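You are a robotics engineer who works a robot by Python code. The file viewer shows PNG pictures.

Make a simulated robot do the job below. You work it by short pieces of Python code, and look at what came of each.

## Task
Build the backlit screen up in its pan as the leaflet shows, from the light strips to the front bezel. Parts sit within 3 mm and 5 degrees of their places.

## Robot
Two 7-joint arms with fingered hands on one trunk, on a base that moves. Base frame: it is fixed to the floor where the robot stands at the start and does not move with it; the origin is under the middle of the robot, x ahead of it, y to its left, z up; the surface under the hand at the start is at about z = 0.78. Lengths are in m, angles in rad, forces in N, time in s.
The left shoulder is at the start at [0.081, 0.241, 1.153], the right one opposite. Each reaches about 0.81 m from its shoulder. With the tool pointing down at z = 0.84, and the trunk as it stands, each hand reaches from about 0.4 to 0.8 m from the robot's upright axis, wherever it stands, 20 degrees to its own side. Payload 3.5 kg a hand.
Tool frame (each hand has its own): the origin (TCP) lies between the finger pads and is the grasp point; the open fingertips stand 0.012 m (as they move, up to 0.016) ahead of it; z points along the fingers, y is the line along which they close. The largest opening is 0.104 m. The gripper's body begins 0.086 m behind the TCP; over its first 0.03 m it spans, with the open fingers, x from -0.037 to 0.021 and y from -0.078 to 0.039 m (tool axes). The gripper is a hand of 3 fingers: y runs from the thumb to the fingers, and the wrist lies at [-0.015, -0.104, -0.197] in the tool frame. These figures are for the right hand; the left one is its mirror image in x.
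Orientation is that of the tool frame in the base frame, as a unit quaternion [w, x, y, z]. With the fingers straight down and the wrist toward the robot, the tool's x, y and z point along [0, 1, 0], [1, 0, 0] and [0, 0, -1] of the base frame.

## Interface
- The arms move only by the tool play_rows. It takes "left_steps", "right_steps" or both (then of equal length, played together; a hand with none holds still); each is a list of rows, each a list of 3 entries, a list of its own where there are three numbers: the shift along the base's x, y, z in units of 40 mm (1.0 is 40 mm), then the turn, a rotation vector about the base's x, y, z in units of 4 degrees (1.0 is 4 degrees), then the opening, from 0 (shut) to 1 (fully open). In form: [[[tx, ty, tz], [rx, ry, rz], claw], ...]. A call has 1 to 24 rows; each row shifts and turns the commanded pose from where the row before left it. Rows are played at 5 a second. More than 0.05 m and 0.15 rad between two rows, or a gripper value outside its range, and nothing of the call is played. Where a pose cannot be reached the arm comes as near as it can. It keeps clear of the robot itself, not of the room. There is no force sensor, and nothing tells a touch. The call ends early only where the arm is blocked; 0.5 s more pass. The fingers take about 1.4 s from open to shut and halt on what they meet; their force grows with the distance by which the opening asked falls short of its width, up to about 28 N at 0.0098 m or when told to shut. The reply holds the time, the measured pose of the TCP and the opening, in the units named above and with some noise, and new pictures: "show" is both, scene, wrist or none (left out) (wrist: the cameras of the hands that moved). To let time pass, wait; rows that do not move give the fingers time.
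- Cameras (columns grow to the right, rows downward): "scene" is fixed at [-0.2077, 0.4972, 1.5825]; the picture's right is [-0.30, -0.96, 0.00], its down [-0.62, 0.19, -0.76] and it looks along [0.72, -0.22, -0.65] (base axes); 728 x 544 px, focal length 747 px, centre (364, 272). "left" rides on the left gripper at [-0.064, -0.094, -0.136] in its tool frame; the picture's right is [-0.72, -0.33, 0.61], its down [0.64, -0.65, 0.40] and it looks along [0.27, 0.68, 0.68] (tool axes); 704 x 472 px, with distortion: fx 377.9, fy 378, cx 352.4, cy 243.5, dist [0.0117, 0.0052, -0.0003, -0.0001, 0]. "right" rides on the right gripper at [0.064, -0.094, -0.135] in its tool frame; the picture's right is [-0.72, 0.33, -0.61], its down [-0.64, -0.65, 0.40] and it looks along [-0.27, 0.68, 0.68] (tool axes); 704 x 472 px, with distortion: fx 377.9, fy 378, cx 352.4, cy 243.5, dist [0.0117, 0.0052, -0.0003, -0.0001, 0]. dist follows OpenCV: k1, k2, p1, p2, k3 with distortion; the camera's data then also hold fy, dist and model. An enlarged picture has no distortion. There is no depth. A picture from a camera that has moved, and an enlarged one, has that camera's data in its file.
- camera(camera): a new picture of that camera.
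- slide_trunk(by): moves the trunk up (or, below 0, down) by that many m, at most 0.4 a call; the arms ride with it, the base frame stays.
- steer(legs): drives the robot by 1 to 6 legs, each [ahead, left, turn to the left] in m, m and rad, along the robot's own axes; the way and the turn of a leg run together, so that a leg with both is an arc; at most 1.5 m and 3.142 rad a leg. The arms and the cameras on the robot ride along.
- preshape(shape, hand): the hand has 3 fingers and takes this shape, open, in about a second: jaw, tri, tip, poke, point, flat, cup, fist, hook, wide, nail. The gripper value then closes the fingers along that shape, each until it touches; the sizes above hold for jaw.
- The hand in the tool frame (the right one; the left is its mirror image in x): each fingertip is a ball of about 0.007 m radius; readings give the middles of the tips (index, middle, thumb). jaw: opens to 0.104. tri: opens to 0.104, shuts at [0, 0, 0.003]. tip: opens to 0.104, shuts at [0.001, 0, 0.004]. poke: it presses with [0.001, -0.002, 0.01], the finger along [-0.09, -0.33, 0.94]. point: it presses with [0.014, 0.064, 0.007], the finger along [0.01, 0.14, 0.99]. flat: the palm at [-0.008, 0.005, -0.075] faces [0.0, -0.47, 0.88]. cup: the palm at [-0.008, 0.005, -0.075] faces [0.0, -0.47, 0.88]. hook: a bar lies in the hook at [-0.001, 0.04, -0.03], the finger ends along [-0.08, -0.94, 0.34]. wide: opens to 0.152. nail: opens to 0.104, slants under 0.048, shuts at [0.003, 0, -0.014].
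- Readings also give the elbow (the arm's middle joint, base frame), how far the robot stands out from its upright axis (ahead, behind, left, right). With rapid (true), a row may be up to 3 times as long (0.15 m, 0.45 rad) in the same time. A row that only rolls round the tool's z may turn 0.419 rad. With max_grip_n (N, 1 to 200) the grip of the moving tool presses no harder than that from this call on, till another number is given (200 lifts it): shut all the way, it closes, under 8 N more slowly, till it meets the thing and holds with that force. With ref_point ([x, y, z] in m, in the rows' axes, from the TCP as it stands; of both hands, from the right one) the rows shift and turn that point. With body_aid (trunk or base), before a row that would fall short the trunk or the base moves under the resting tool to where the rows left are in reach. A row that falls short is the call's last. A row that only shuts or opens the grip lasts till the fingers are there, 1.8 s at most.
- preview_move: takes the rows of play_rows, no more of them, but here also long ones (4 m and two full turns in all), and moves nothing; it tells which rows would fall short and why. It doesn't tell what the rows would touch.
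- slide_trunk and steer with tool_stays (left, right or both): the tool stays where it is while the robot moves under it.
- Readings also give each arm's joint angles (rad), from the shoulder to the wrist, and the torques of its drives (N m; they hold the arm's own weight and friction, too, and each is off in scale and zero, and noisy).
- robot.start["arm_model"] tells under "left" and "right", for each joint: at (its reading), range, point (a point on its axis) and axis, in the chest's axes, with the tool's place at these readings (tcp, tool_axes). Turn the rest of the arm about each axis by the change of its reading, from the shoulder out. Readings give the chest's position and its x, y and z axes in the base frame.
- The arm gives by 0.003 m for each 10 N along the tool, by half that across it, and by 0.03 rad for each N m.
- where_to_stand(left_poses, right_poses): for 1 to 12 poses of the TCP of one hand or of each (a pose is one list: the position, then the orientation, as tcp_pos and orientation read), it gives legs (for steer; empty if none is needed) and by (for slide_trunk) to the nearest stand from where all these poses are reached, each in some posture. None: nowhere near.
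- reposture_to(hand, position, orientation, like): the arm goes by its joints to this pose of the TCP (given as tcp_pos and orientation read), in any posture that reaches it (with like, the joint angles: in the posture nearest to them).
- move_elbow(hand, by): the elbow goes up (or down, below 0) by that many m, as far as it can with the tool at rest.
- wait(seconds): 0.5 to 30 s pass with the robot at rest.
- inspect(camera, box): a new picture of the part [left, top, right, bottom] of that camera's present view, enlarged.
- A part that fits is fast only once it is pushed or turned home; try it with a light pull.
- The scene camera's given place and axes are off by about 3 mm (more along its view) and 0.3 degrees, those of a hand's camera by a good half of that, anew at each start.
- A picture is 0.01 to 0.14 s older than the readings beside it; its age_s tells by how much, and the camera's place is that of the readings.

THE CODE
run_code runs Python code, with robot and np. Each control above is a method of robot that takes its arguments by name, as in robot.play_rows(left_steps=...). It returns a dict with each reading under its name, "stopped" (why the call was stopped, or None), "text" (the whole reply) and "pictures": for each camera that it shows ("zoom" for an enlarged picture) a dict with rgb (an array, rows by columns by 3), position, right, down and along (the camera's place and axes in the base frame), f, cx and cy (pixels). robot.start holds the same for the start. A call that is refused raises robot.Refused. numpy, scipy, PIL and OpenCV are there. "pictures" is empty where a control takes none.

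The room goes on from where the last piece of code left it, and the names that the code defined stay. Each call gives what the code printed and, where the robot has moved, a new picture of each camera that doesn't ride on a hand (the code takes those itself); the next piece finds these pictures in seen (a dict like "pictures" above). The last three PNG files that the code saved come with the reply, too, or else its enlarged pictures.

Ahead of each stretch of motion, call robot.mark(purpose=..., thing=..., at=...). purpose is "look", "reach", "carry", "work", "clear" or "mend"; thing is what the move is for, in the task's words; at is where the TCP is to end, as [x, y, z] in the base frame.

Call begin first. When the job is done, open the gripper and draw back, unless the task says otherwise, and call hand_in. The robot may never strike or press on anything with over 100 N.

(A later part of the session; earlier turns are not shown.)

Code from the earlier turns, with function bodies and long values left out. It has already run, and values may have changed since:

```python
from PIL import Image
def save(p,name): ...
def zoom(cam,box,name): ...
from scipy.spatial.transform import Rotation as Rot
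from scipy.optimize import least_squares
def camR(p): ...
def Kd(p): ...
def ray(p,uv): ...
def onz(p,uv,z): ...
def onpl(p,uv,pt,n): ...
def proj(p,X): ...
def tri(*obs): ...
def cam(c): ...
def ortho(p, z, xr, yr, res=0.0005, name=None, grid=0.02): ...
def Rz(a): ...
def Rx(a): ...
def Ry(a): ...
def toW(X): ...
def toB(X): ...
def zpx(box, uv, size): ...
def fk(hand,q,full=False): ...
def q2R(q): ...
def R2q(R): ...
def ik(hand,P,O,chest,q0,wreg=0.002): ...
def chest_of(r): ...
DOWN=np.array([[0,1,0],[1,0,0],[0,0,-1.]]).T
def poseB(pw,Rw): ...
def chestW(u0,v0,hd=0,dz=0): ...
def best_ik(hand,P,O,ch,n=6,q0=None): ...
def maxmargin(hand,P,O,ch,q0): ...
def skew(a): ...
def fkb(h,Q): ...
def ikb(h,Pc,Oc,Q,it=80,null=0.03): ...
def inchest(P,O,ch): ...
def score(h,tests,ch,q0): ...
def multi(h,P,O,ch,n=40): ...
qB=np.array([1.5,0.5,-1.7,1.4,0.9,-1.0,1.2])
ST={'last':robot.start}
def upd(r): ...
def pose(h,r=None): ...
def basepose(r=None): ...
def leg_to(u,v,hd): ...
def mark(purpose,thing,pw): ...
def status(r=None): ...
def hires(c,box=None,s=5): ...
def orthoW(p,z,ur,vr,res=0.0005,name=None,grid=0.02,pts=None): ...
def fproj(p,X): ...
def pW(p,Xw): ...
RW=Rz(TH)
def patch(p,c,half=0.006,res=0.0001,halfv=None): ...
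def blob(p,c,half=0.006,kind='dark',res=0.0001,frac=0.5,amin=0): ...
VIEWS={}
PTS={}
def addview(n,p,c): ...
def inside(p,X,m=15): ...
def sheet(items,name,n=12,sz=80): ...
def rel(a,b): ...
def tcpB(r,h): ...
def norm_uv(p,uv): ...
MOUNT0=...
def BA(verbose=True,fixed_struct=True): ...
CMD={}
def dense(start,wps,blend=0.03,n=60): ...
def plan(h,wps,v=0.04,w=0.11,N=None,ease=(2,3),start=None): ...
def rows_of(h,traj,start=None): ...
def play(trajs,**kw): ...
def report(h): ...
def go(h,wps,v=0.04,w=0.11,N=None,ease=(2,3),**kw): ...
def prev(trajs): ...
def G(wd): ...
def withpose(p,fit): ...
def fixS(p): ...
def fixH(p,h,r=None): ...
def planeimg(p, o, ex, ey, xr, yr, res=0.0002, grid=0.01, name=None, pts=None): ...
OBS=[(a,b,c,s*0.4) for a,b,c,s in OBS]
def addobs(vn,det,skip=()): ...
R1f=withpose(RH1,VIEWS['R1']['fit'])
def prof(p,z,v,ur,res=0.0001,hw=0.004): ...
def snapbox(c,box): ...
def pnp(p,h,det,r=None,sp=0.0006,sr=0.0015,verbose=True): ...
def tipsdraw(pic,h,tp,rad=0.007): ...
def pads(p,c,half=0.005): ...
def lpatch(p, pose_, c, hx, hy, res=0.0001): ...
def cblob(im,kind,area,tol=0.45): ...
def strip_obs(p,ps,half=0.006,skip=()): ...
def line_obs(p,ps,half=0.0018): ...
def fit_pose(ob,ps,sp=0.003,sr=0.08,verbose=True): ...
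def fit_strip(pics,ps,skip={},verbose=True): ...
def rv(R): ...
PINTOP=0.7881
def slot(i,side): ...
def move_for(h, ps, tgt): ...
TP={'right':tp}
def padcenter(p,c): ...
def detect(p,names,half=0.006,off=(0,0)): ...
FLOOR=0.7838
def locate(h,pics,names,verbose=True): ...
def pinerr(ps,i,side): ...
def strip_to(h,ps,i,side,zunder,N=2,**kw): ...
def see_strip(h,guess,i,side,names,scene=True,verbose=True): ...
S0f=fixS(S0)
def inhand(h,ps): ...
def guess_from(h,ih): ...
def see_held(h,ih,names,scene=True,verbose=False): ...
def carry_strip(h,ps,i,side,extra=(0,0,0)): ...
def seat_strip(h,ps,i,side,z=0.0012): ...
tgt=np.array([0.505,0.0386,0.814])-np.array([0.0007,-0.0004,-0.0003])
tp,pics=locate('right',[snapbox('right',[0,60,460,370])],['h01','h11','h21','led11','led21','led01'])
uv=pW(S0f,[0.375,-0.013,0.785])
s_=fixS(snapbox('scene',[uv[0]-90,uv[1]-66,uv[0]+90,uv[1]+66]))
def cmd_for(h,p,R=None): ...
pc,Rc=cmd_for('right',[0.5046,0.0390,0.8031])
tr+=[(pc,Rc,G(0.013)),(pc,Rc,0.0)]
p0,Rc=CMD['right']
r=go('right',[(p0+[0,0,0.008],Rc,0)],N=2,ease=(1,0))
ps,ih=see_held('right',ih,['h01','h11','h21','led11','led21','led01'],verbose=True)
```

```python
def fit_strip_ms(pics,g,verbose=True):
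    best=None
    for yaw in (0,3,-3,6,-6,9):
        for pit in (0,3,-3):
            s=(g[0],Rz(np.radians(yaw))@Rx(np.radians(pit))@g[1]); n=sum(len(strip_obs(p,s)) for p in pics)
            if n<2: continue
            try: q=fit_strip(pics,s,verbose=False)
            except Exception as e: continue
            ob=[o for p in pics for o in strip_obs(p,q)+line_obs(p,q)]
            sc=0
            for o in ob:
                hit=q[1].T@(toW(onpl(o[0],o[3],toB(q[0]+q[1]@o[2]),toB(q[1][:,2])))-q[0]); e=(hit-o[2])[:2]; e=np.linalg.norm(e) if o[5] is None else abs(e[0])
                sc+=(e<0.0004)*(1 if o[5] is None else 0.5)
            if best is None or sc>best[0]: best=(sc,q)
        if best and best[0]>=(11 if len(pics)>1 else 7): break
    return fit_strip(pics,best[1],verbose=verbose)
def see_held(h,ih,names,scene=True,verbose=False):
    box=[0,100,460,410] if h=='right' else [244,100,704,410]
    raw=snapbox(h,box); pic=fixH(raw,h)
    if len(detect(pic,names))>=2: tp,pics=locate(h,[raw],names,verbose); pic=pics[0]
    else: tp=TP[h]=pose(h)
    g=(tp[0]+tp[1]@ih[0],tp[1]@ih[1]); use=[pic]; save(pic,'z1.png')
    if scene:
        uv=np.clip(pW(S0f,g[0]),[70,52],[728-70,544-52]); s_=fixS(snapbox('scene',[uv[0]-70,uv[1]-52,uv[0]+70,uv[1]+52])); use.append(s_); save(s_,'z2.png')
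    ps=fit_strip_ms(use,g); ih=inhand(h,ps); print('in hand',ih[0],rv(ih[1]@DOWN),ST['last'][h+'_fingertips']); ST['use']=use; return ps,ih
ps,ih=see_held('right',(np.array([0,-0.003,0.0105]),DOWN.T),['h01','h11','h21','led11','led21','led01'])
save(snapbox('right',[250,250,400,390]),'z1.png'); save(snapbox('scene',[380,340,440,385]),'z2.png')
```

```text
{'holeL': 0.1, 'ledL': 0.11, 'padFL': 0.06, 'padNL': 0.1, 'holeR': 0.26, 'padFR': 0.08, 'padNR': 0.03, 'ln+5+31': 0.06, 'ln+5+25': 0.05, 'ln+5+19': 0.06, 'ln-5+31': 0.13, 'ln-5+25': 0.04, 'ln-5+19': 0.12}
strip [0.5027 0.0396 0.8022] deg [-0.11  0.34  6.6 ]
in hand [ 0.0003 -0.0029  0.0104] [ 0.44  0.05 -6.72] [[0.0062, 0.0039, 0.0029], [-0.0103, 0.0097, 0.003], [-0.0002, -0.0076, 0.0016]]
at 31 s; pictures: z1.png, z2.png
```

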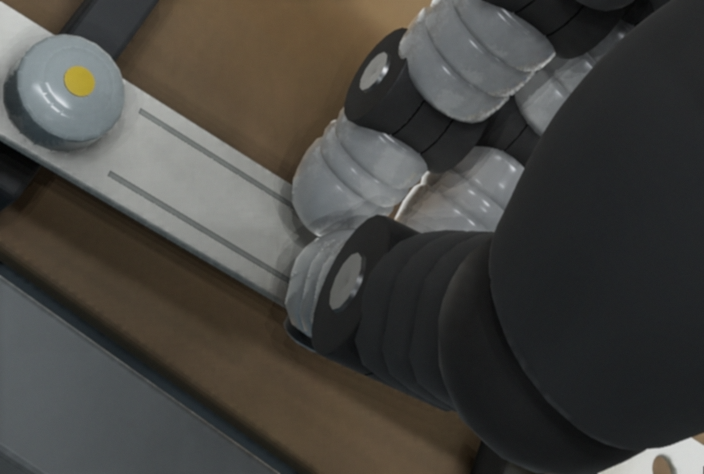

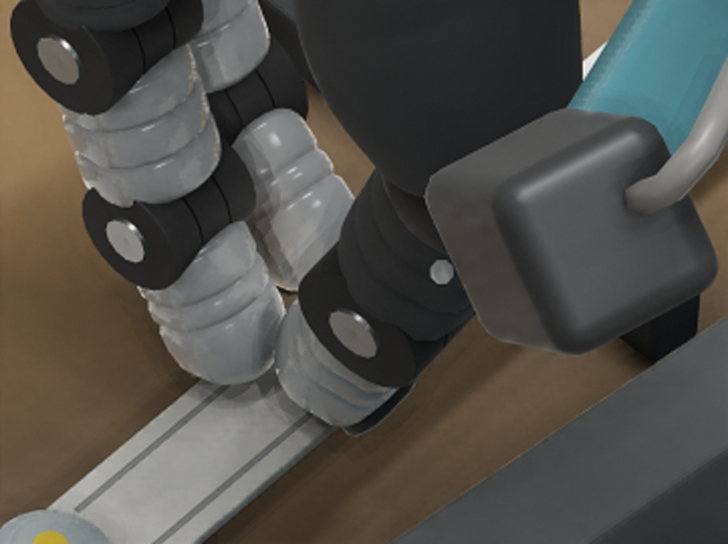

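```python
def carry_strip(h,ps,i,side,lift=False,v=0.028):
    c,Rs_=slot(i,side); tgt=(np.array([c[0],c[1],PINTOP+0.0016+0.003]),Rs_)
    pc,Rc=move_for(h,ps,tgt); zc=CMD[h][0][2]-ps[0][2]+0.828
    wps=[([pc[0]+0.004,pc[1],zc+(0.004 if i==2 else 0)],Rc,0,0.02),(pc,Rc,0)]
    if lift: wps=[([CMD[h][0][0],CMD[h][0][1],zc+0.004],CMD[h][1],0,0.012)]+wps
    r=go(h,wps,v=v,ease=(3,3)); return tgt
def see_strip(h,guess,i,side,names,scene=True,verbose=True):
    boxes=([0,100,460,410],[0,230,360,472]) if h=='right' else ([244,100,704,410],[344,230,704,472])
    tp,pics=locate(h,[snapbox(h,b) for b in boxes],names,verbose)
    use=[pics[0]]
    if scene:
        uv=pW(S0f,guess[0]); uv=np.clip(uv,[75,56],[728-75,544-56]); s_=fixS(snapbox('scene',[uv[0]-75,uv[1]-56,uv[0]+75,uv[1]+56])); use.append(s_); save(s_,'z2.png')
    save(pics[0],'z1.png'); ST['use']=use
    ps=fit_strip_ms(use,guess,verbose=verbose); pinerr(ps,i,side); print('in hand',tp[1].T@(ps[0]-tp[0]),rv(tp[1].T@ps[1]@DOWN), ST['last'][h+'_fingertips'])
    return ps
tgt=carry_strip('right',ps,0,'R',lift=True,v=0.025)
nm=['p21','p11','p01','q2','q1','q0','k0']
ps=see_strip('right',tgt,0,'R',nm)
```

```text
right t=34.6 pos [ 0.2793 -0.0134  0.8025] err mm [-0.5  0.8 -1.4] deg [-0.08  0.09  0.05] w 0.0042 q [ 1.41  0.58 -1.83  2.26 -2.7   1.61 -1.25]
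pnp {'p01': 0.07, 'q1': 0.03, 'q0': 0.07} 
  tcp [ 0.2801 -0.0137  0.8035] vs reading mm [ 0.77 -0.33  1.05] vs cmd mm [ 0.29  0.48 -0.38] rot vs cmd deg [-0.04  0.11  0.01]
{'holeL': 0.08, 'ledL': 0.02, 'padFL': 0.05, 'padNL': 0.09, 'padFR': 0.12, 'padNR': 0.14, 'ln+5+31': 0.01, 'ln+5+25': 0.08, 'ln+5+19': 0.03, 'ln-5+31': 0.11, 'ln-5+25': 0.12, 'ln-5+19': 0.03, 'ln+5-25': 0.13, 'ln+5-31': 0.09}
strip [ 0.2791 -0.0133  0.7928] deg [-0.21  3.29  3.13]
  hole over p02 du,dv mm [-2.5  -0.44] underside over pin top mm 3.02 over floor 7.28
  hole over p03 du,dv mm [ 4.81 -0.31] underside over pin top mm 3.29 over floor 7.56
in hand [ 0.0003 -0.001   0.0107] [ 3.51 -0.46 -9.8 ] [[0.0068, 0.0065, 0.0042], [-0.0098, 0.006, 0.002], [0.0001, -0.0052, 0.0009]]
at 35 s; pictures: scene, z2.png, z1.png
```

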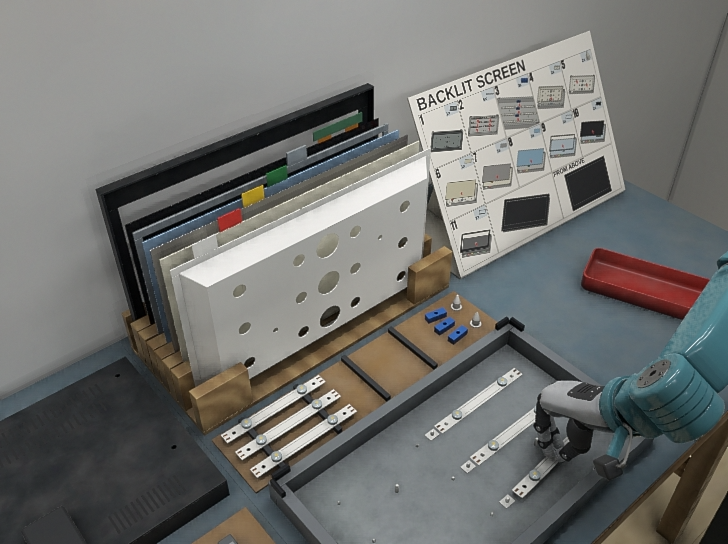

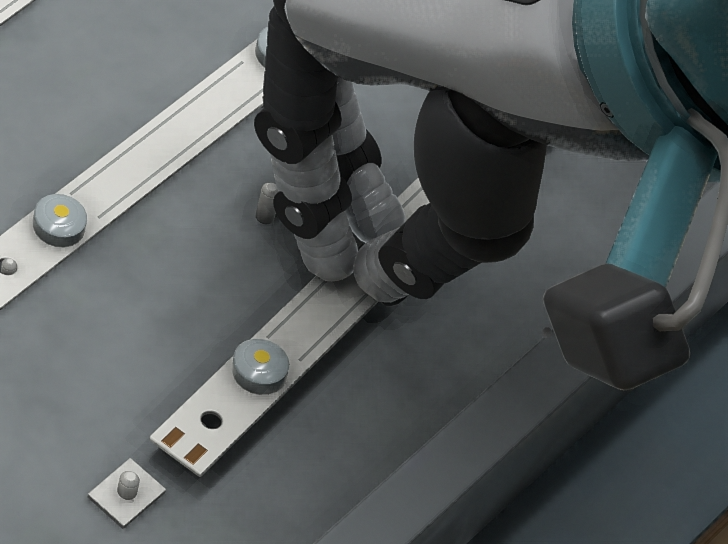

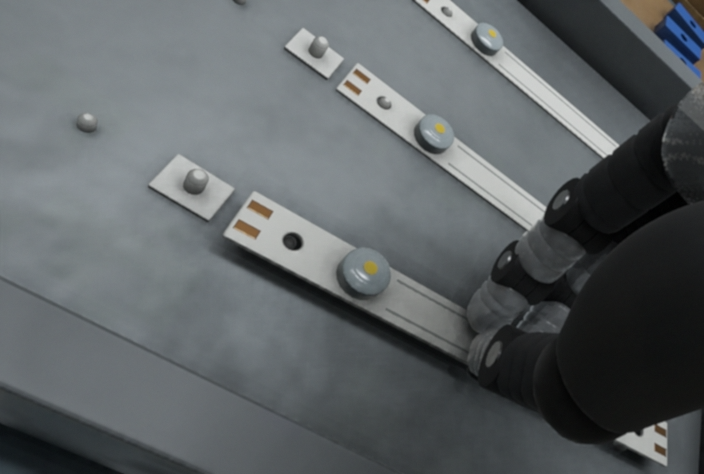

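```python
tgt=strip_to('right',ps,0,'R',PINTOP+0.0008,N=2)
ps=see_strip('right',tgt,0,'R',nm)
```

```text
right t=35.3 pos [ 0.2803 -0.0136  0.8001] err mm [ 2.3  0.3 -1.5] deg [-0.08  0.31  0.01] w 0.0042 q [ 1.38  0.56 -1.85  2.26 -2.78  1.69 -1.18]
pnp {'p01': 0.08, 'q1': 0.02, 'q0': 0.09} 
  tcp [ 0.2784 -0.0145  0.8008] vs reading mm [-1.84 -0.95  0.69] vs cmd mm [ 0.48 -0.64 -0.85] rot vs cmd deg [-0.06  0.32  0.05]
{'holeL': 0.12, 'ledL': 0.05, 'padFL': 0.06, 'padNL': 0.06, 'padFR': 0.04, 'padNR': 0.11, 'ln+5+31': 0.0, 'ln+5+25': 0.09, 'ln+5+19': 0.09, 'ln-5+31': 0.04, 'ln-5+25': 0.04, 'ln-5+19': 0.03, 'ln+5-25': 0.13}
strip [ 0.278 -0.014  0.79 ] deg [-0.02  0.15 -0.06]
  hole over p02 du,dv mm [ 0.08 -1.07] underside over pin top mm 0.36 over floor 4.63
  hole over p03 du,dv mm [ 0.16 -1.14] underside over pin top mm 0.4 over floor 4.67
in hand [ 0.0003 -0.0011  0.0107] [ 3.46 -0.45 -9.8 ] [[0.0068, 0.0065, 0.0042], [-0.0098, 0.006, 0.002], [0.0001, -0.0052, 0.0009]]
at 35 s; pictures: scene, z2.png, z1.png
```

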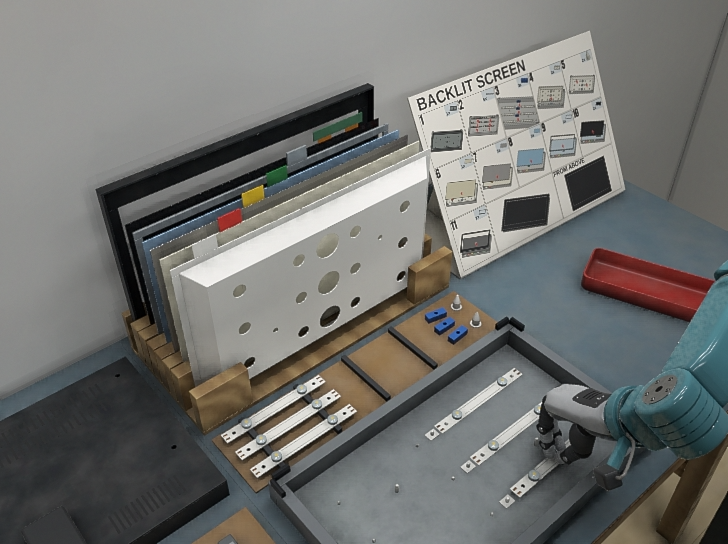

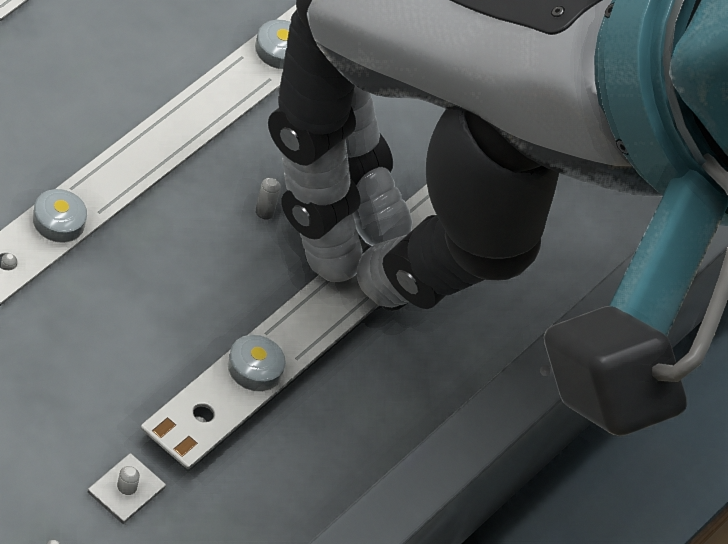

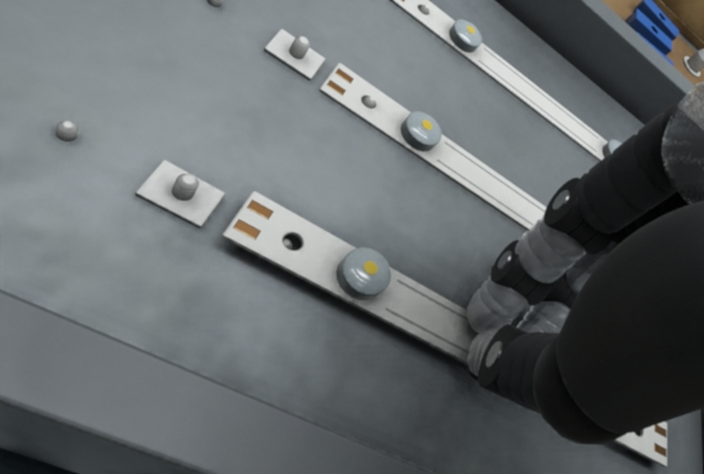

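```python
def seat_strip(h,ps,i,side,z=0.0012):
    c,Rs_=slot(i,side); t1=(np.array([c[0],c[1],min(ps[0][2],PINTOP+0.0016+0.0008)]),Rs_); t2=(np.array([c[0],c[1],FLOOR+z+0.0016]),Rs_)
    a=move_for(h,ps,t1); b=move_for(h,ps,t2)
    play({h:[(a[0],a[1],0.),(0.5*(a[0]+b[0]),b[1],0.),(b[0],b[1],0.)]}); return t2
tgt=seat_strip('right',ps,0,'R')
ps=see_strip('right',tgt,0,'R',nm,verbose=False)
```

```text
right t=36.2 pos [ 0.2797 -0.0127  0.7957] err mm [ 1.9  0.1 -2.5] deg [-0.04  0.37  0.21] w 0.0042 q [ 1.42  0.54 -1.91  2.25 -2.76  1.66 -1.13]
  hole over p02 du,dv mm [0.6  0.03] underside over pin top mm -4.1 over floor 0.16
  hole over p03 du,dv mm [ 0.46 -0.04] underside over pin top mm -3.81 over floor 0.45
in hand [ 0.0003 -0.0011  0.0108] [ 3.76 -0.65 -9.65] [[0.0068, 0.0065, 0.0042], [-0.0098, 0.006, 0.002], [0.0001, -0.0052, 0.0009]]
at 36 s; pictures: scene, z2.png, z1.png
```

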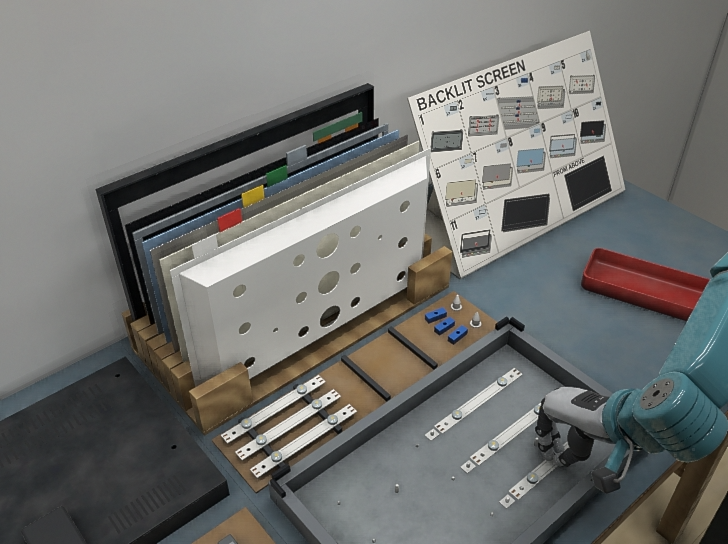

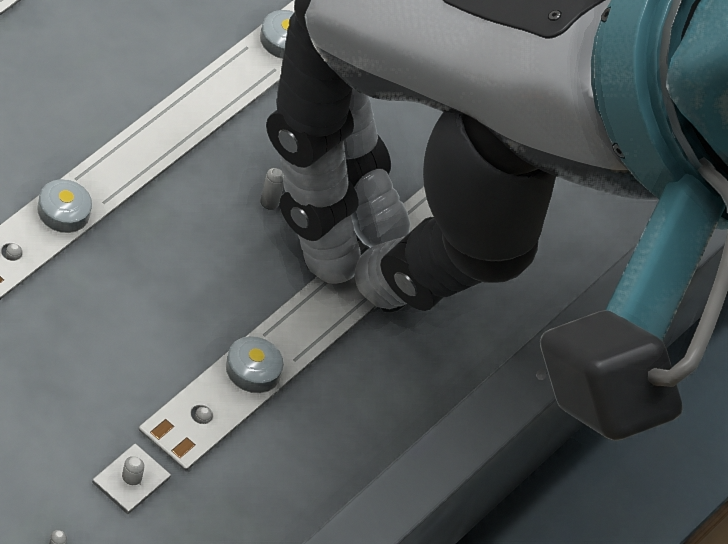

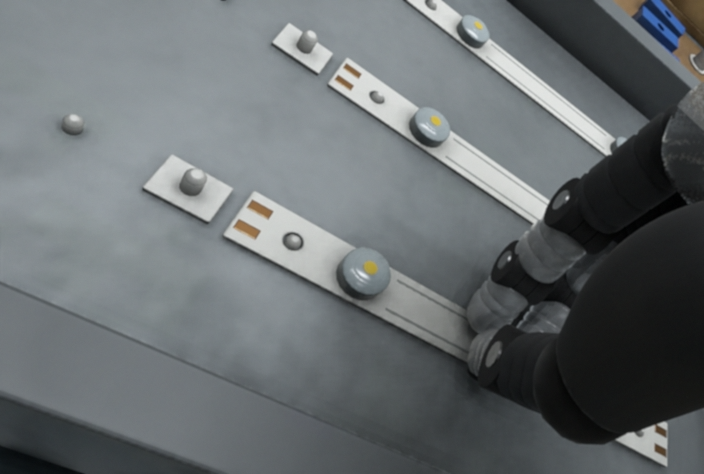

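```python
p0,Rc=CMD['right']
mark('clear','light strip',[0.279,-0.013,0.84])
r=play({'right':[(p0+[-0.0005,0,0.001],Rc,G(0.012))]})
p0,Rc=CMD['right']
# left hand's commanded pose from the mean of its readings
CMD['left']=(pose('left')[0],Rz(np.radians(-0.62))@DOWN); print(pose('left'),rv(pose('left')[1]@DOWN.T))
wl=[([0.42,0.30,0.97],DOWN,G(0.04),0.1),([0.538,0.2135,0.86],DOWN,G(0.02))]
wr=[([p0[0],p0[1],0.85],Rc,G(0.012),0.02),([0.47,-0.075,0.90],DOWN,G(0.02))]
tl=plan('left',wl,v=0.042); tr=plan('right',wr,N=len(tl)-4); tr+=[tr[-1]]*4; print(len(tl))
prev({'left':tl,'right':tr});
```

```text
right t=36.9 pos [ 0.2787 -0.0125  0.7983] err mm [ 1.4  0.3 -0.9] deg [-0.04  0.37  0.12] w 0.0086 q [ 1.42  0.54 -1.91  2.25 -2.76  1.66 -1.13]
(array([0.1928, 0.5683, 1.1263]), array([[ 0.011 ,  0.9999,  0.    ],
       [ 0.9999, -0.011 ,  0.    ],
       [ 0.    ,  0.    , -1.    ]])) [ 0.    0.   -0.63]
16
left hand would fall short: row 13, 14, 15, 16 (row 13: joint 1, 2 at its end (1 is at the shoulder); short by 0.025 m and 0.0 rad; another posture of the arm reaches the last pose; with body_aid the robot looks for a place from which the rows are in reach)
left fingertips at the last pose, as now bent (base frame): [[0.469, 0.424, 0.857], [0.463, 0.44, 0.856], [0.359, 0.384, 0.858]]
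right fingertips at the last pose, as now bent (base frame): [[0.472, 0.125, 0.895], [0.478, 0.11, 0.895], [0.452, 0.11, 0.896]]
at 37 s; pictures: scene
```

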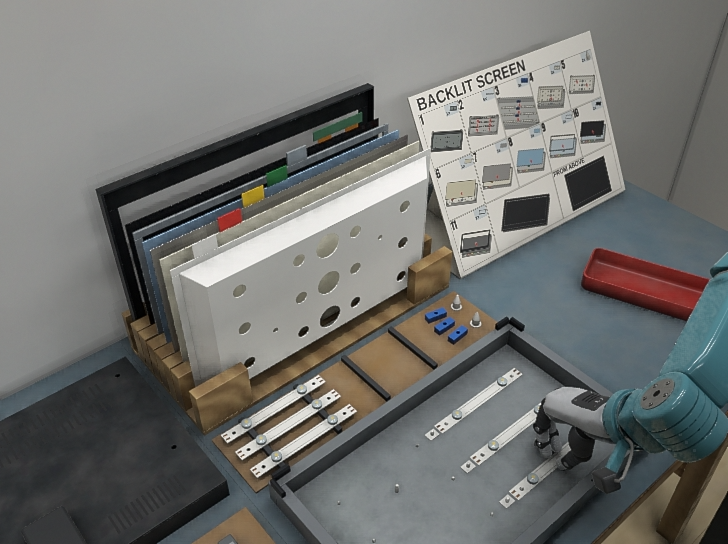

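```python
for via in [[0.42,0.50,1.10],[0.48,0.42,1.12],[0.45,0.45,1.0],[0.50,0.35,1.1],[0.42,0.55,0.95]]:
    wl=[(via,DOWN,G(0.07),0.12),([0.52,0.23,0.93],DOWN,G(0.025),0.05),([0.538,0.2135,0.86],DOWN,G(0.02))]
    tl=plan('left',wl,v=0.042); print(via,len(tl)); print(robot.preview_move(left_steps=rows_of('left',tl))['text'].split('\n')[0])
def chestnow(r=None):
    c=chest_of(r or ST['last']); return toW(c[0]),RW.T@c[1]
def fkW(h,q,ch=None):
    ch=ch or chestnow(); P,O,pts,axs=fkb(h,np.atleast_2d(q)); return ch[0]+P@ch[1].T, ch[1]@O, ch[0]+pts@ch[1].T
def ikW(h,P,O,q0,ch=None,null=0.03):
    ch=ch or chestnow(); Pc,Oc=inchest(P,O,ch); Q,e,mg,pts=ikb(h,Pc,Oc,np.atleast_2d(q0),null=null); return Q[0],e[0],mg[0]
q1,e,mg=ikW('left',[0.48,0.24,0.95],DOWN,qB); print(q1,e,mg)
q0=np.array(ST['last']['left_joint angles'])
P,O,pts=fkW('left',np.linspace(q0,q1,11))
for a,b,c in zip(P,O,pts): print(a,rv(b@DOWN.T),c[3])
```

```text
[0.42, 0.5, 1.1] 18
left hand would fall short: row 14, 15, 16, 17, 18 (row 14: joint 1, 2 at its end (1 is at the shoulder); short by 0.011 m and 0.0 rad; another posture of the arm reaches the last pose; with body_aid the robot looks for a place from which the rows are in reach)
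[0.48, 0.42, 1.12] 18
left hand would fall short: row 14, 15, 16, 17, 18 (row 14: joint 1, 2 at its end (1 is at the shoulder); short by 0.018 m and 0.0 rad; another posture of the arm reaches the last pose; with body_aid the robot looks for a place from which the rows are in reach)
[0.45, 0.45, 1.0] 17
left hand would fall short: row 13, 14, 15, 16, 17 (row 13: joint 1, 2 at its end (1 is at the shoulder); short by 0.004 m and 0.0 rad; another posture of the arm reaches the last pose; with body_aid the robot looks for a place from which the rows are in reach)
[0.5, 0.35, 1.1] 18
left hand would fall short: row 14, 15, 16, 17, 18 (row 14: joint 1, 2 at its end (1 is at the shoulder); short by 0.028 m and 0.0 rad; another posture of the arm reaches the last pose; with body_aid the robot looks for a place from which the rows are in reach)
[0.42, 0.55, 0.95] 19
left hand would fall short: row 15, 16, 17, 18, 19 (row 15: joint 1, 2 at its end (1 is at the shoulder); short by 0.006 m and 0.0 rad; another posture of the arm reaches the last pose; with body_aid the robot looks for a place from which the rows are in reach)
[ 1.7411  0.6189 -1.581   1.6723  0.9842 -1.2653  1.1597] 1.8149105654186712e-16 0.7418524629042977
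[0.1934 0.5667 1.125 ] [ 0.    0.02 -0.6 ] [-0.0387  0.6295  1.0777]
[0.232  0.5493 1.0981] [-8.22  1.01  1.53] [-0.0185  0.6225  1.0584]
[0.2725 0.5218 1.0732] [-15.03   2.54   2.72] [0.0069 0.6133 1.0431]
[0.3126 0.4843 1.0515] [-20.07   4.44   3.09] [0.0362 0.6016 1.0333]
[0.3495 0.4388 1.0333] [-23.07   6.41   2.8 ] [0.0679 0.5878 1.0301]
[0.381  0.3885 1.0179] [-23.91   8.07   2.08] [0.1002 0.5722 1.0339]
[0.4062 0.338  1.0038] [-22.58   9.02   1.2 ] [0.1313 0.5552 1.0451]
[0.4257 0.2928 0.9895] [-19.23   8.9    0.37] [0.1597 0.5373 1.0631]
[0.4422 0.2584 0.9744] [-14.15   7.43  -0.2 ] [0.1838 0.5192 1.0873]
[0.4592 0.2397 0.9601] [-7.63  4.46 -0.35] [0.2026 0.5014 1.1167]
[0.48 0.24 0.95] [ 0. -0.  0.] [0.2153 0.4845 1.1504]
at 37 s; pictures: scene
```

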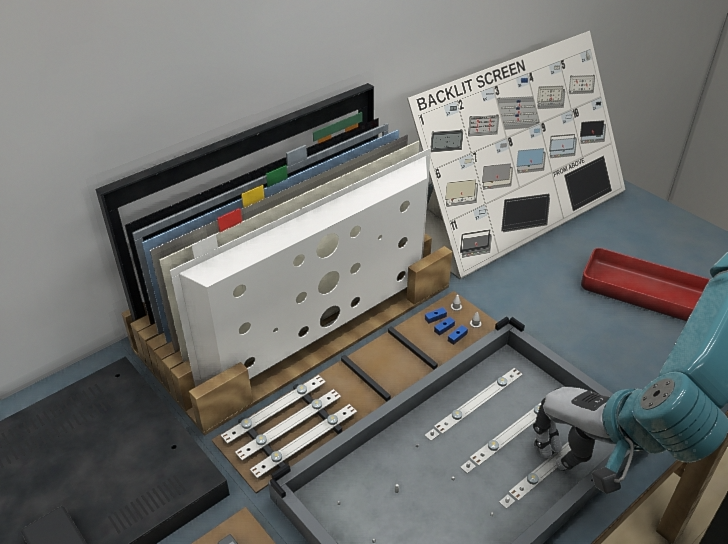

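```python
r=go('right',wr,v=0.035)
mark('reach','light strip',[0.538,0.2135,0.8018])
pl=np.array([0.48,0.24,0.95])
r=upd(robot.reposture_to(hand='left',position=[float(x) for x in toB(pl)],orientation=R2q(RW@DOWN),like=[float(x) for x in q1]))
CMD['left']=(pl,DOWN.copy()); report('left')
LH2=hires('left',[200,0,704,472],3); L2f=fixH(LH2,'left'); save(cam('left'),'l.png')
addview('L2',L2f,'left'); VIEWS['L2']['tcp']=tcpB(r,'left')
d=detect(L2f,['h%d%d'%(i,j) for i in range(3) for j in range(2)]+['led%d%d'%(i,j) for i in range(3) for j in range(2)]+['p20','p21','k0'])
print({n:np.round((b[0]-PTS[n])[:2]*1e3,2) for n,b in d.items()})
uv=pW(S0f,[0.343,-0.013,0.785]); save(snapbox('scene',[uv[0]-110,uv[1]-82,uv[0]+110,uv[1]+82]),'z2.png')
```

```text
right t=39.3 pos [ 0.472  -0.0721  0.8974] err mm [ 2.   2.9 -2.6] deg [-0.13  0.19  0.1 ] w 0.017 q [ 1.7   0.66 -1.7   1.68 -2.22  1.13 -1.94]
left t=43.6 pos [0.4804 0.2406 0.9494] err mm [ 0.4  0.6 -0.6] deg [ 0.06 -0.1   0.2 ] w 0.1036 q [ 1.69  0.62 -1.51  1.68  0.95 -1.3   1.14]
{'h00': array([ 0.86, -1.41]), 'h01': array([ 0.84, -0.95]), 'h10': array([ 0.7, -1.4]), 'h11': array([ 0.72, -0.91]), 'h20': array([ 0.57, -1.34]), 'h21': array([ 0.57, -0.86]), 'led00': array([ 0.86, -1.34]), 'led01': array([ 0.86, -1.03]), 'led10': array([ 0.7, -1.3]), 'led11': array([ 0.72, -1.  ]), 'led20': array([ 0.59, -1.27]), 'led21': array([ 0.57, -0.96])}
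at 44 s; pictures: scene, l.png, z2.png
```

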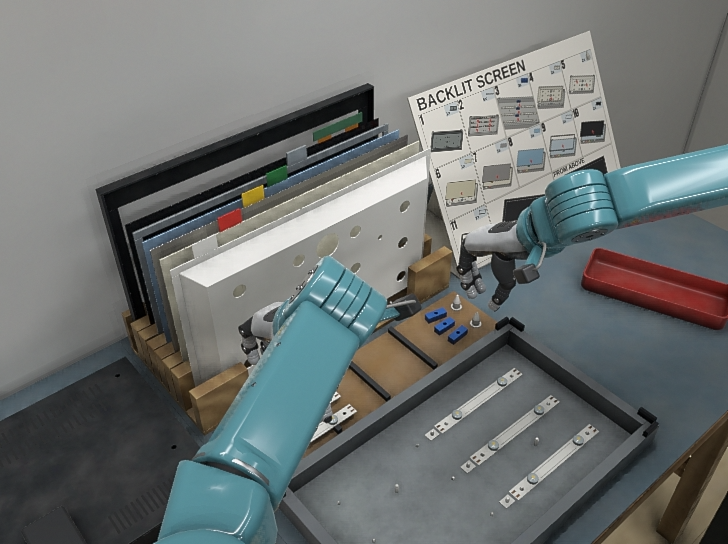

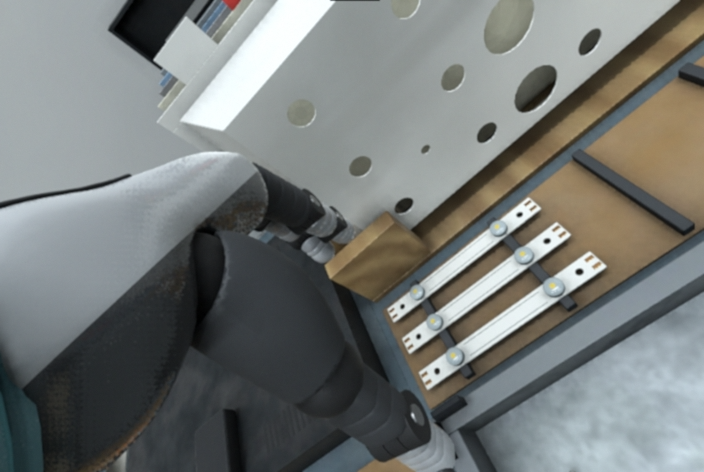

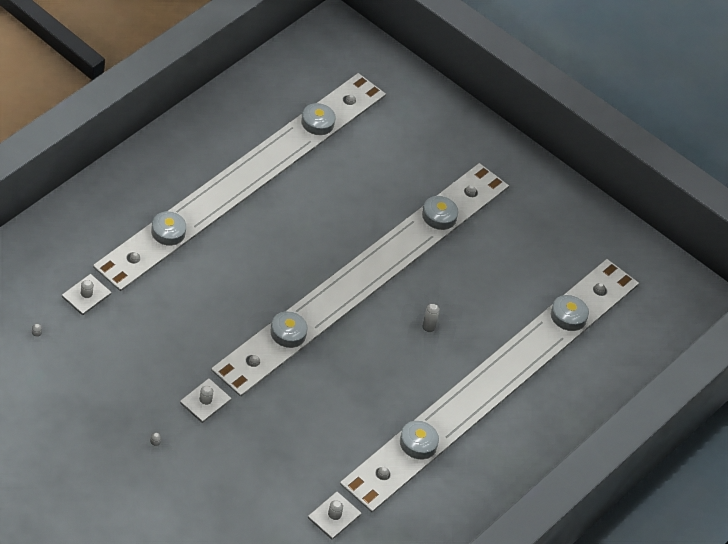

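```python
addobs('L2',d)
def fit_mount(h):
    vns=[v for v in VIEWS if VIEWS[v]['cam']==h and 'same' not in VIEWS[v]]
    byv={v:[o for o in OBS if o[0]==v] for v in vns}
    def f(x):
        mp=MOUNT0[h][0]+x[:3]; mR=Rot.from_rotvec(x[3:6]).as_matrix()@MOUNT0[h][1]; out=[x[:3]/0.002,x[3:6]/0.005]
        for i,v in enumerate(vns):
            dd=x[6+6*i:12+6*i]; tp,tR=VIEWS[v]['tcp']; tp=tp+dd[:3]; tR=Rot.from_rotvec(dd[3:]).as_matrix()@tR
            Xc=(toB(np.array([MAP0.get(o[1],PTS[o[1]]) for o in byv[v]]))-(tp+tR@mp))@(mR@tR.T).T
            out+=[((Xc[:,:2]/Xc[:,2:]-np.array([o[2] for o in byv[v]]))/np.array([o[3] for o in byv[v]])[:,None]).ravel(),dd/np.array([.0007]*3+[.001]*3)]
        return np.concatenate(out)
    s=least_squares(f,np.zeros(6+6*len(vns)),x_scale=0.001,loss='soft_l1',f_scale=2.5); x=s.x
    print(h,np.round(x[:3]*1e3,2),np.round(np.degrees(x[3:6]),3),[np.round(x[6+6*i:9+6*i]*1e3,1) for i in range(len(vns))])
    return MOUNT0[h][0]+x[:3],Rot.from_rotvec(x[3:6]).as_matrix()@MOUNT0[h][1]
MAP0={k:v.copy() for k,v in PTS.items()}
ST['mount']['left']=fit_mount('left')
# LEDs of the placed strips as further map points
s_=fixS(snapbox('scene',[415,385,545,495])); s2_=fixS(snapbox('scene',[480,420,620,525]))
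for i in range(3):
    c,_=slot(i,'R'); b=blob(s_ if i else s2_,[c[0],c[1]+0.045,0.7922],0.006,'yellow'); PTS['lR%d'%i]=b[0]; print(b)
mark('reach','light strip',[0.539,0.2135,0.8018])
tgt=np.array([0.5385,0.2135,0.812])
r=go('left',[([0.53,0.2145,0.86],DOWN,G(0.026),0.03),(tgt,DOWN,G(0.020))],v=0.03)
tp,pics=locate('left',[snapbox('left',[244,100,704,410])],['h01','h11','h21','led11','led21','led01'])
Image.fromarray(tipsdraw(pics[0],'left',tp)).save('z1.png'); print(r['left_fingertips'])
```

```text
left [ 2.   -1.97 -0.17] [0.042 0.051 0.009] [array([ 0.5, -0.3, -0.2]), array([ 0.2, -0.1, -0.5]), array([-1.2,  0.4,  0.7])]
(array([0.2778, 0.0325, 0.7922]), np.float64(0.0037415596740347627))
(array([0.3433, 0.0323, 0.7922]), np.float64(0.0037108066072365975))
(array([0.4084, 0.0323, 0.7922]), np.float64(0.0037279229647062587))
left t=46.0 pos [0.5365 0.2134 0.8116] err mm [-2.  -0.1 -0.4] deg [0.   0.   0.04] w 0.0197 q [ 1.48  0.37 -1.61  1.18  0.81 -0.98  1.09]
pnp {'h01': 0.04, 'h11': 0.03, 'h21': 0.03, 'led11': 0.02, 'led21': 0.01, 'led01': 0.02} 
  tcp [0.5369 0.2148 0.8114] vs reading mm [ 0.43  1.42 -0.21] vs cmd mm [-1.6   1.34 -0.61] rot vs cmd deg [0.01 0.   0.09]
[[-0.0058, 0.0163, 0.0031], [0.0109, 0.0171, 0.004], [-0.0003, -0.014, 0.0025]]
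at 46 s; pictures: scene, z1.png
```

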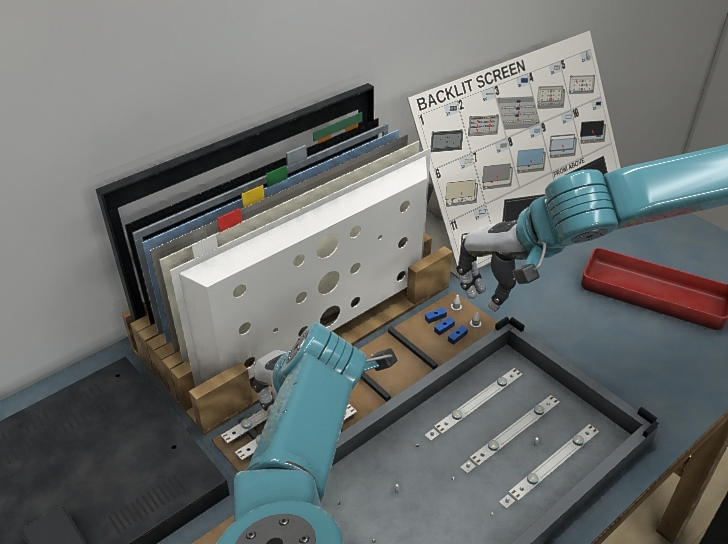

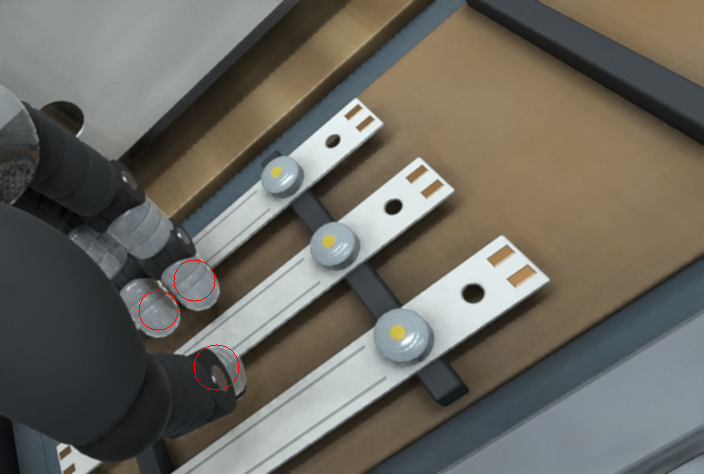

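```python
pc,Rc=cmd_for('left',[0.5375,0.2140,0.8013],Ry(np.radians(-2))@DOWN)
tr=plan('left',[(pc,Rc,G(0.020))],N=3,ease=(0,2)); tr+=[(pc,Rc,G(0.020)),(pc,Rc,0.0)]
r=play({'left':tr},max_grip_n=10); print(r['left_fingertips'])
nmL=['h01','h21','led21','led01']
ps,ih=see_held('left',(np.array([0,-0.001,0.008]),DOWN.T),nmL,scene=False,verbose=True)
```

```text
left t=47.8 pos [0.5385 0.2123 0.8027] err mm [-0.6 -0.3  0.8] deg [ 0.06 -0.16  0.13] w 0.0096 q [ 1.45  0.36 -1.62  1.19  0.74 -0.96  1.14]
[[-0.0057, 0.0103, 0.0032], [0.0106, 0.0101, 0.0031], [-0.0001, -0.0102, 0.0022]]
pnp {'h01': 0.46, 'h21': 0.33, 'led21': 0.23, 'led01': 0.14} 
  tcp [0.5402 0.2138 0.8016] vs reading mm [ 1.69  1.49 -1.1 ] vs cmd mm [ 1.08  1.17 -0.3 ] rot vs cmd deg [0.15 0.24 0.21]
{'holeL': 0.29, 'padFL': 0.07, 'holeR': 0.23, 'ledR': 0.11, 'padFR': 0.08, 'padNR': 0.05, 'ln+5-19': 0.03, 'ln+5-25': 0.03, 'ln+5-31': 0.01, 'ln-5-19': 0.1, 'ln-5-25': 0.09, 'ln-5-31': 0.08}
strip [0.5386 0.2135 0.7929] deg [ 0.11 -0.16  1.71]
in hand [-0.0003 -0.0019  0.0087] [ 1.6  -0.01 -1.6 ] [[-0.0057, 0.0103, 0.0032], [0.0106, 0.0101, 0.0031], [-0.0001, -0.0102, 0.0022]]
at 48 s; pictures: scene, z1.png
```

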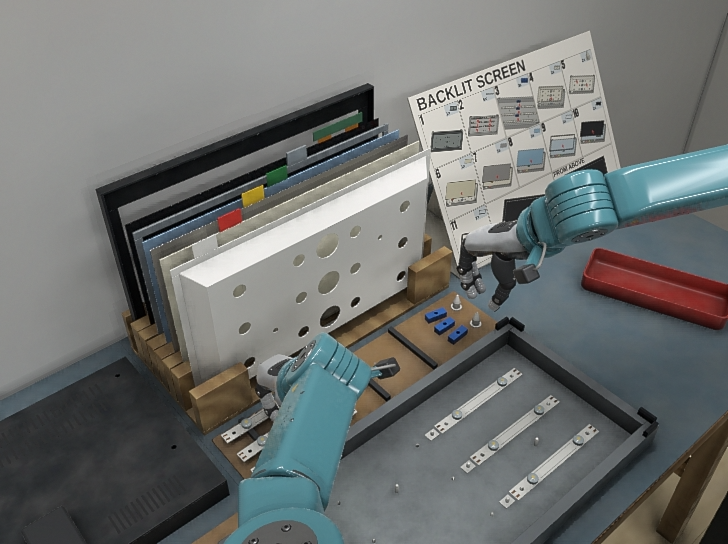

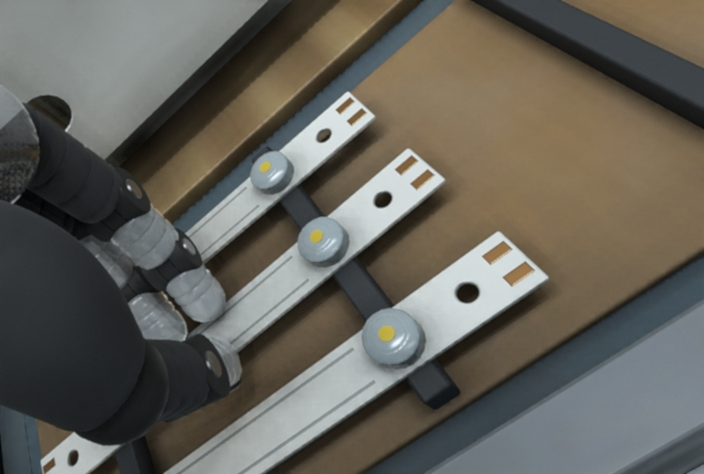

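```python
mark('carry','light strip',[0.41,0.171,0.797])
p0,Rc=CMD['left']
r=go('left',[(p0+[0,0,0.036],Rc,0)],v=0.012,ease=(2,1))
ps,ih=see_held('left',(np.array([0,-0.002,0.01]),ih[1]),['h00','h01','led01','led00'],scene=False,verbose=True)
print(detect(ST['use'][0],['h21','led21','h01','led01']))
```

```text
left t=49.3 pos [0.5386 0.213  0.8386] err mm [-0.6  0.3  0.7] deg [0.12 0.16 0.13] w 0.0064 q [ 1.5   0.4  -1.58  1.26  0.78 -1.03  1.12]
pnp {'h01': 0.2, 'led01': 0.19} 
  tcp [0.5394 0.2143 0.8381] vs reading mm [ 0.86  1.36 -0.53] vs cmd mm [0.3  1.67 0.16] rot vs cmd deg [0.13 0.12 0.2 ]
{'holeL': 0.26, 'padFL': 0.05, 'holeR': 0.2, 'ledR': 0.1, 'padFR': 0.05, 'padNR': 0.04, 'ln+5-19': 0.04, 'ln+5-25': 0.01, 'ln+5-31': 0.0, 'ln-5-19': 0.07, 'ln-5-25': 0.09, 'ln-5-31': 0.09}
strip [0.5374 0.2141 0.8281] deg [ 0.24  0.1  -1.35]
in hand [-0.0003 -0.0023  0.0099] [1.98 0.09 1.46] [[-0.0062, 0.0068, 0.0028], [0.0115, 0.01, 0.0039], [-0.0005, -0.0073, 0.0018]]
{'h21': (array([0.5732, 0.1484, 0.7943]), np.float64(0.0048670958208974794)), 'led21': (array([0.5733, 0.1685, 0.8011]), np.float64(0.0035458765494951645)), 'h01': (array([0.504 , 0.1486, 0.7943]), np.float64(0.005113313412175766)), 'led01': (array([0.5042, 0.1687, 0.8011]), np.float64(0.003684983004655586))}
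at 49 s; pictures: scene, z1.png
```

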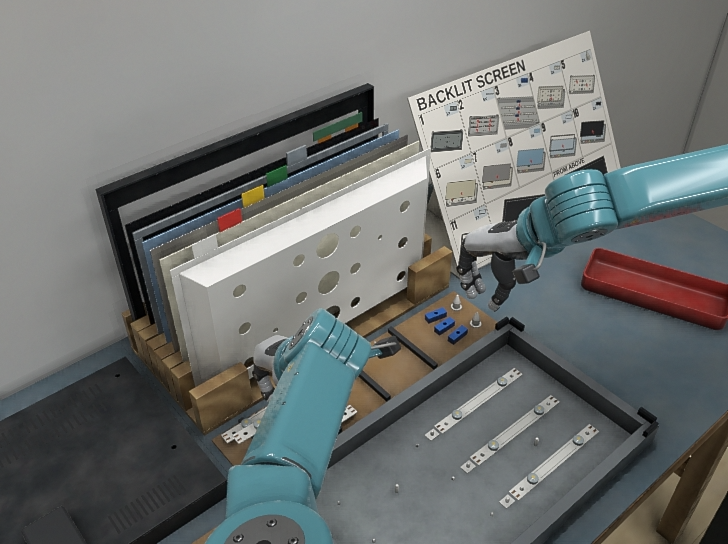

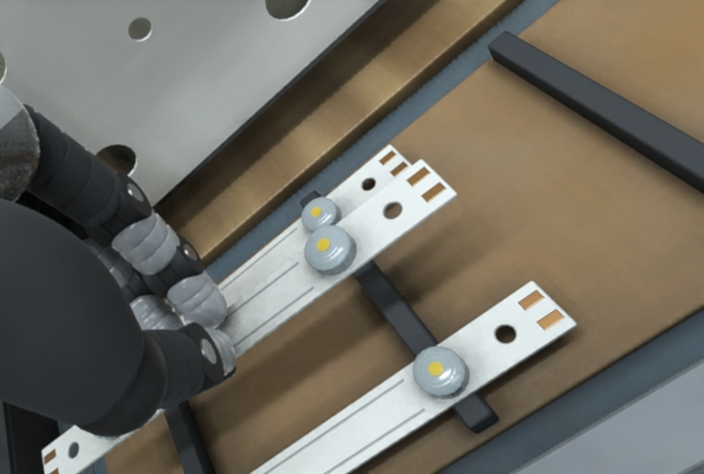

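```python
tgt=carry_strip('left',ps,2,'L')
nmP=['p11','q2','q1','q0','lR0','lR1','lR2','p01']
ps=see_strip('left',tgt,2,'L',nmP,scene=False)
```

```text
left t=51.6 pos [0.4089 0.1703 0.8022] err mm [-0.9  0.8 -0.3] deg [ 0.19 -0.12  0.11] w 0.0064 q [ 1.39  0.47 -1.66  1.78  0.51 -1.32  1.54]
pnp {'p11': 0.06, 'q2': 0.22, 'lR2': 0.12} 
  tcp [0.4103 0.1708 0.8017] vs reading mm [ 1.49  0.5  -0.49] vs cmd mm [ 0.58  1.27 -0.8 ] rot vs cmd deg [ 0.13 -0.09  0.21]
{'holeL': 0.21, 'padFL': 0.06, 'holeR': 0.1, 'ledR': 0.1, 'padFR': 0.07, 'padNR': 0.05, 'ln+5-19': 0.04, 'ln+5-25': 0.02, 'ln+5-31': 0.01, 'ln-5-19': 0.08, 'ln-5-25': 0.08, 'ln-5-31': 0.08}
strip [0.4084 0.1704 0.7916] deg [ 0.02 -0.28 -0.35]
  hole over p20 du,dv mm [ 0.6  -0.44] underside over pin top mm 1.97 over floor 6.24
  hole over p21 du,dv mm [ 0.01 -0.41] underside over pin top mm 1.92 over floor 6.18
in hand [-0.0003 -0.0023  0.01  ] [1.91 0.11 1.73] [[-0.0062, 0.0068, 0.0028], [0.0115, 0.01, 0.0039], [-0.0005, -0.0073, 0.0018]]
at 52 s; pictures: scene, z1.png
```

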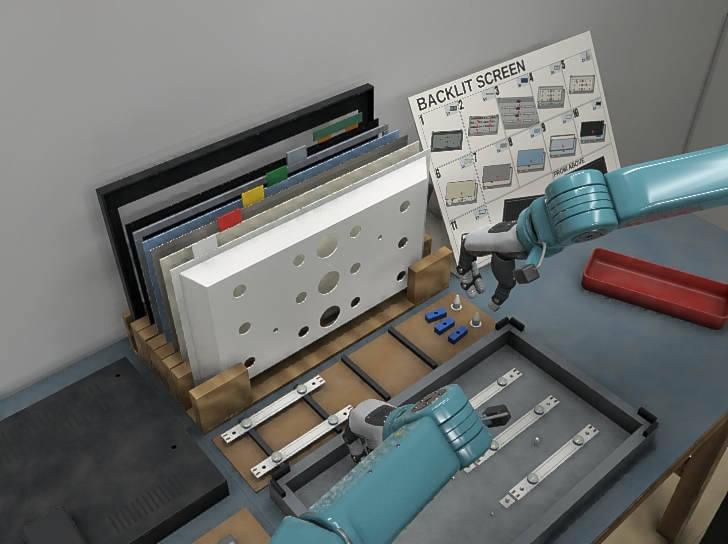

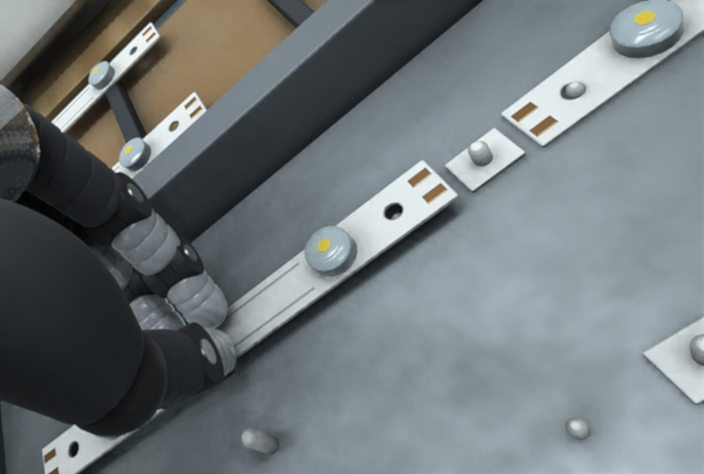

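```python
tgt=seat_strip('left',ps,2,'L',z=0.0014)
ps=see_strip('left',tgt,2,'L',nmP,scene=False,verbose=False)
```

```text
left t=52.6 pos [0.4105 0.1706 0.7988] err mm [1.  0.7 1.1] deg [-0.27  0.11  0.  ] w 0.0064 q [ 1.4   0.47 -1.68  1.77  0.52 -1.3   1.56]
  hole over p20 du,dv mm [0.14 0.17] underside over pin top mm -2.94 over floor 1.32
  hole over p21 du,dv mm [-0.37  0.21] underside over pin top mm -1.86 over floor 2.4
in hand [-0.0003 -0.0023  0.01  ] [1.99 0.01 1.71] [[-0.0062, 0.0068, 0.0028], [0.0115, 0.01, 0.0039], [-0.0005, -0.0073, 0.0018]]
at 53 s; pictures: scene, z1.png
```

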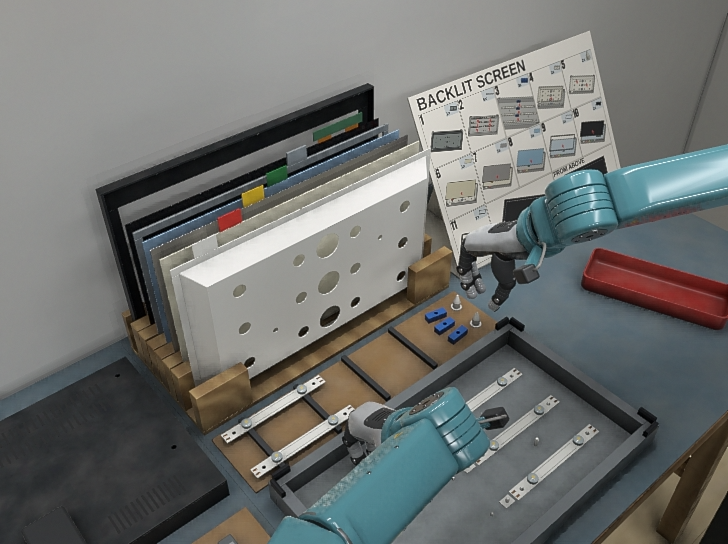

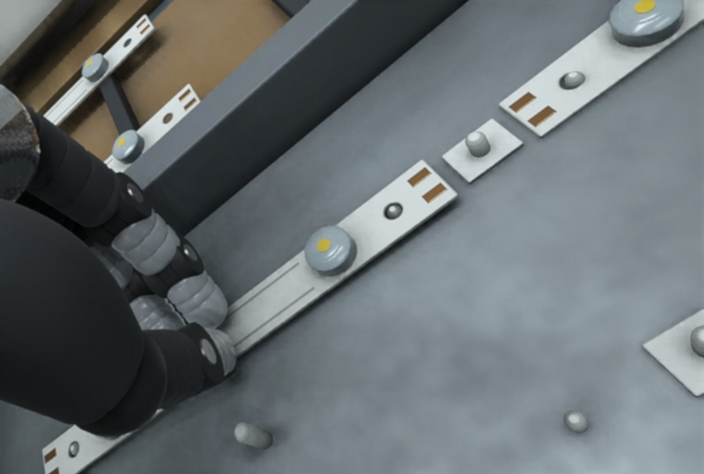

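```python
L2f=fixH(LH2,'left',{'left_tcp_pos':VIEWS['L2']['tcp'][0],'left_orientation':R2q(VIEWS['L2']['tcp'][1])})
sb=fixS(snapbox('scene',[170,330,290,445]))
ims=[planeimg(p_,[0.597,0,0],[0,-1,0],[0,0,1],(-0.31,-0.18),(0.77,0.88),0.0003) for p_ in (sb,L2f,R1f)]
Image.fromarray(np.hstack(ims)).save('o1.png')
```

```text
at 53 s; pictures: o1.png
```

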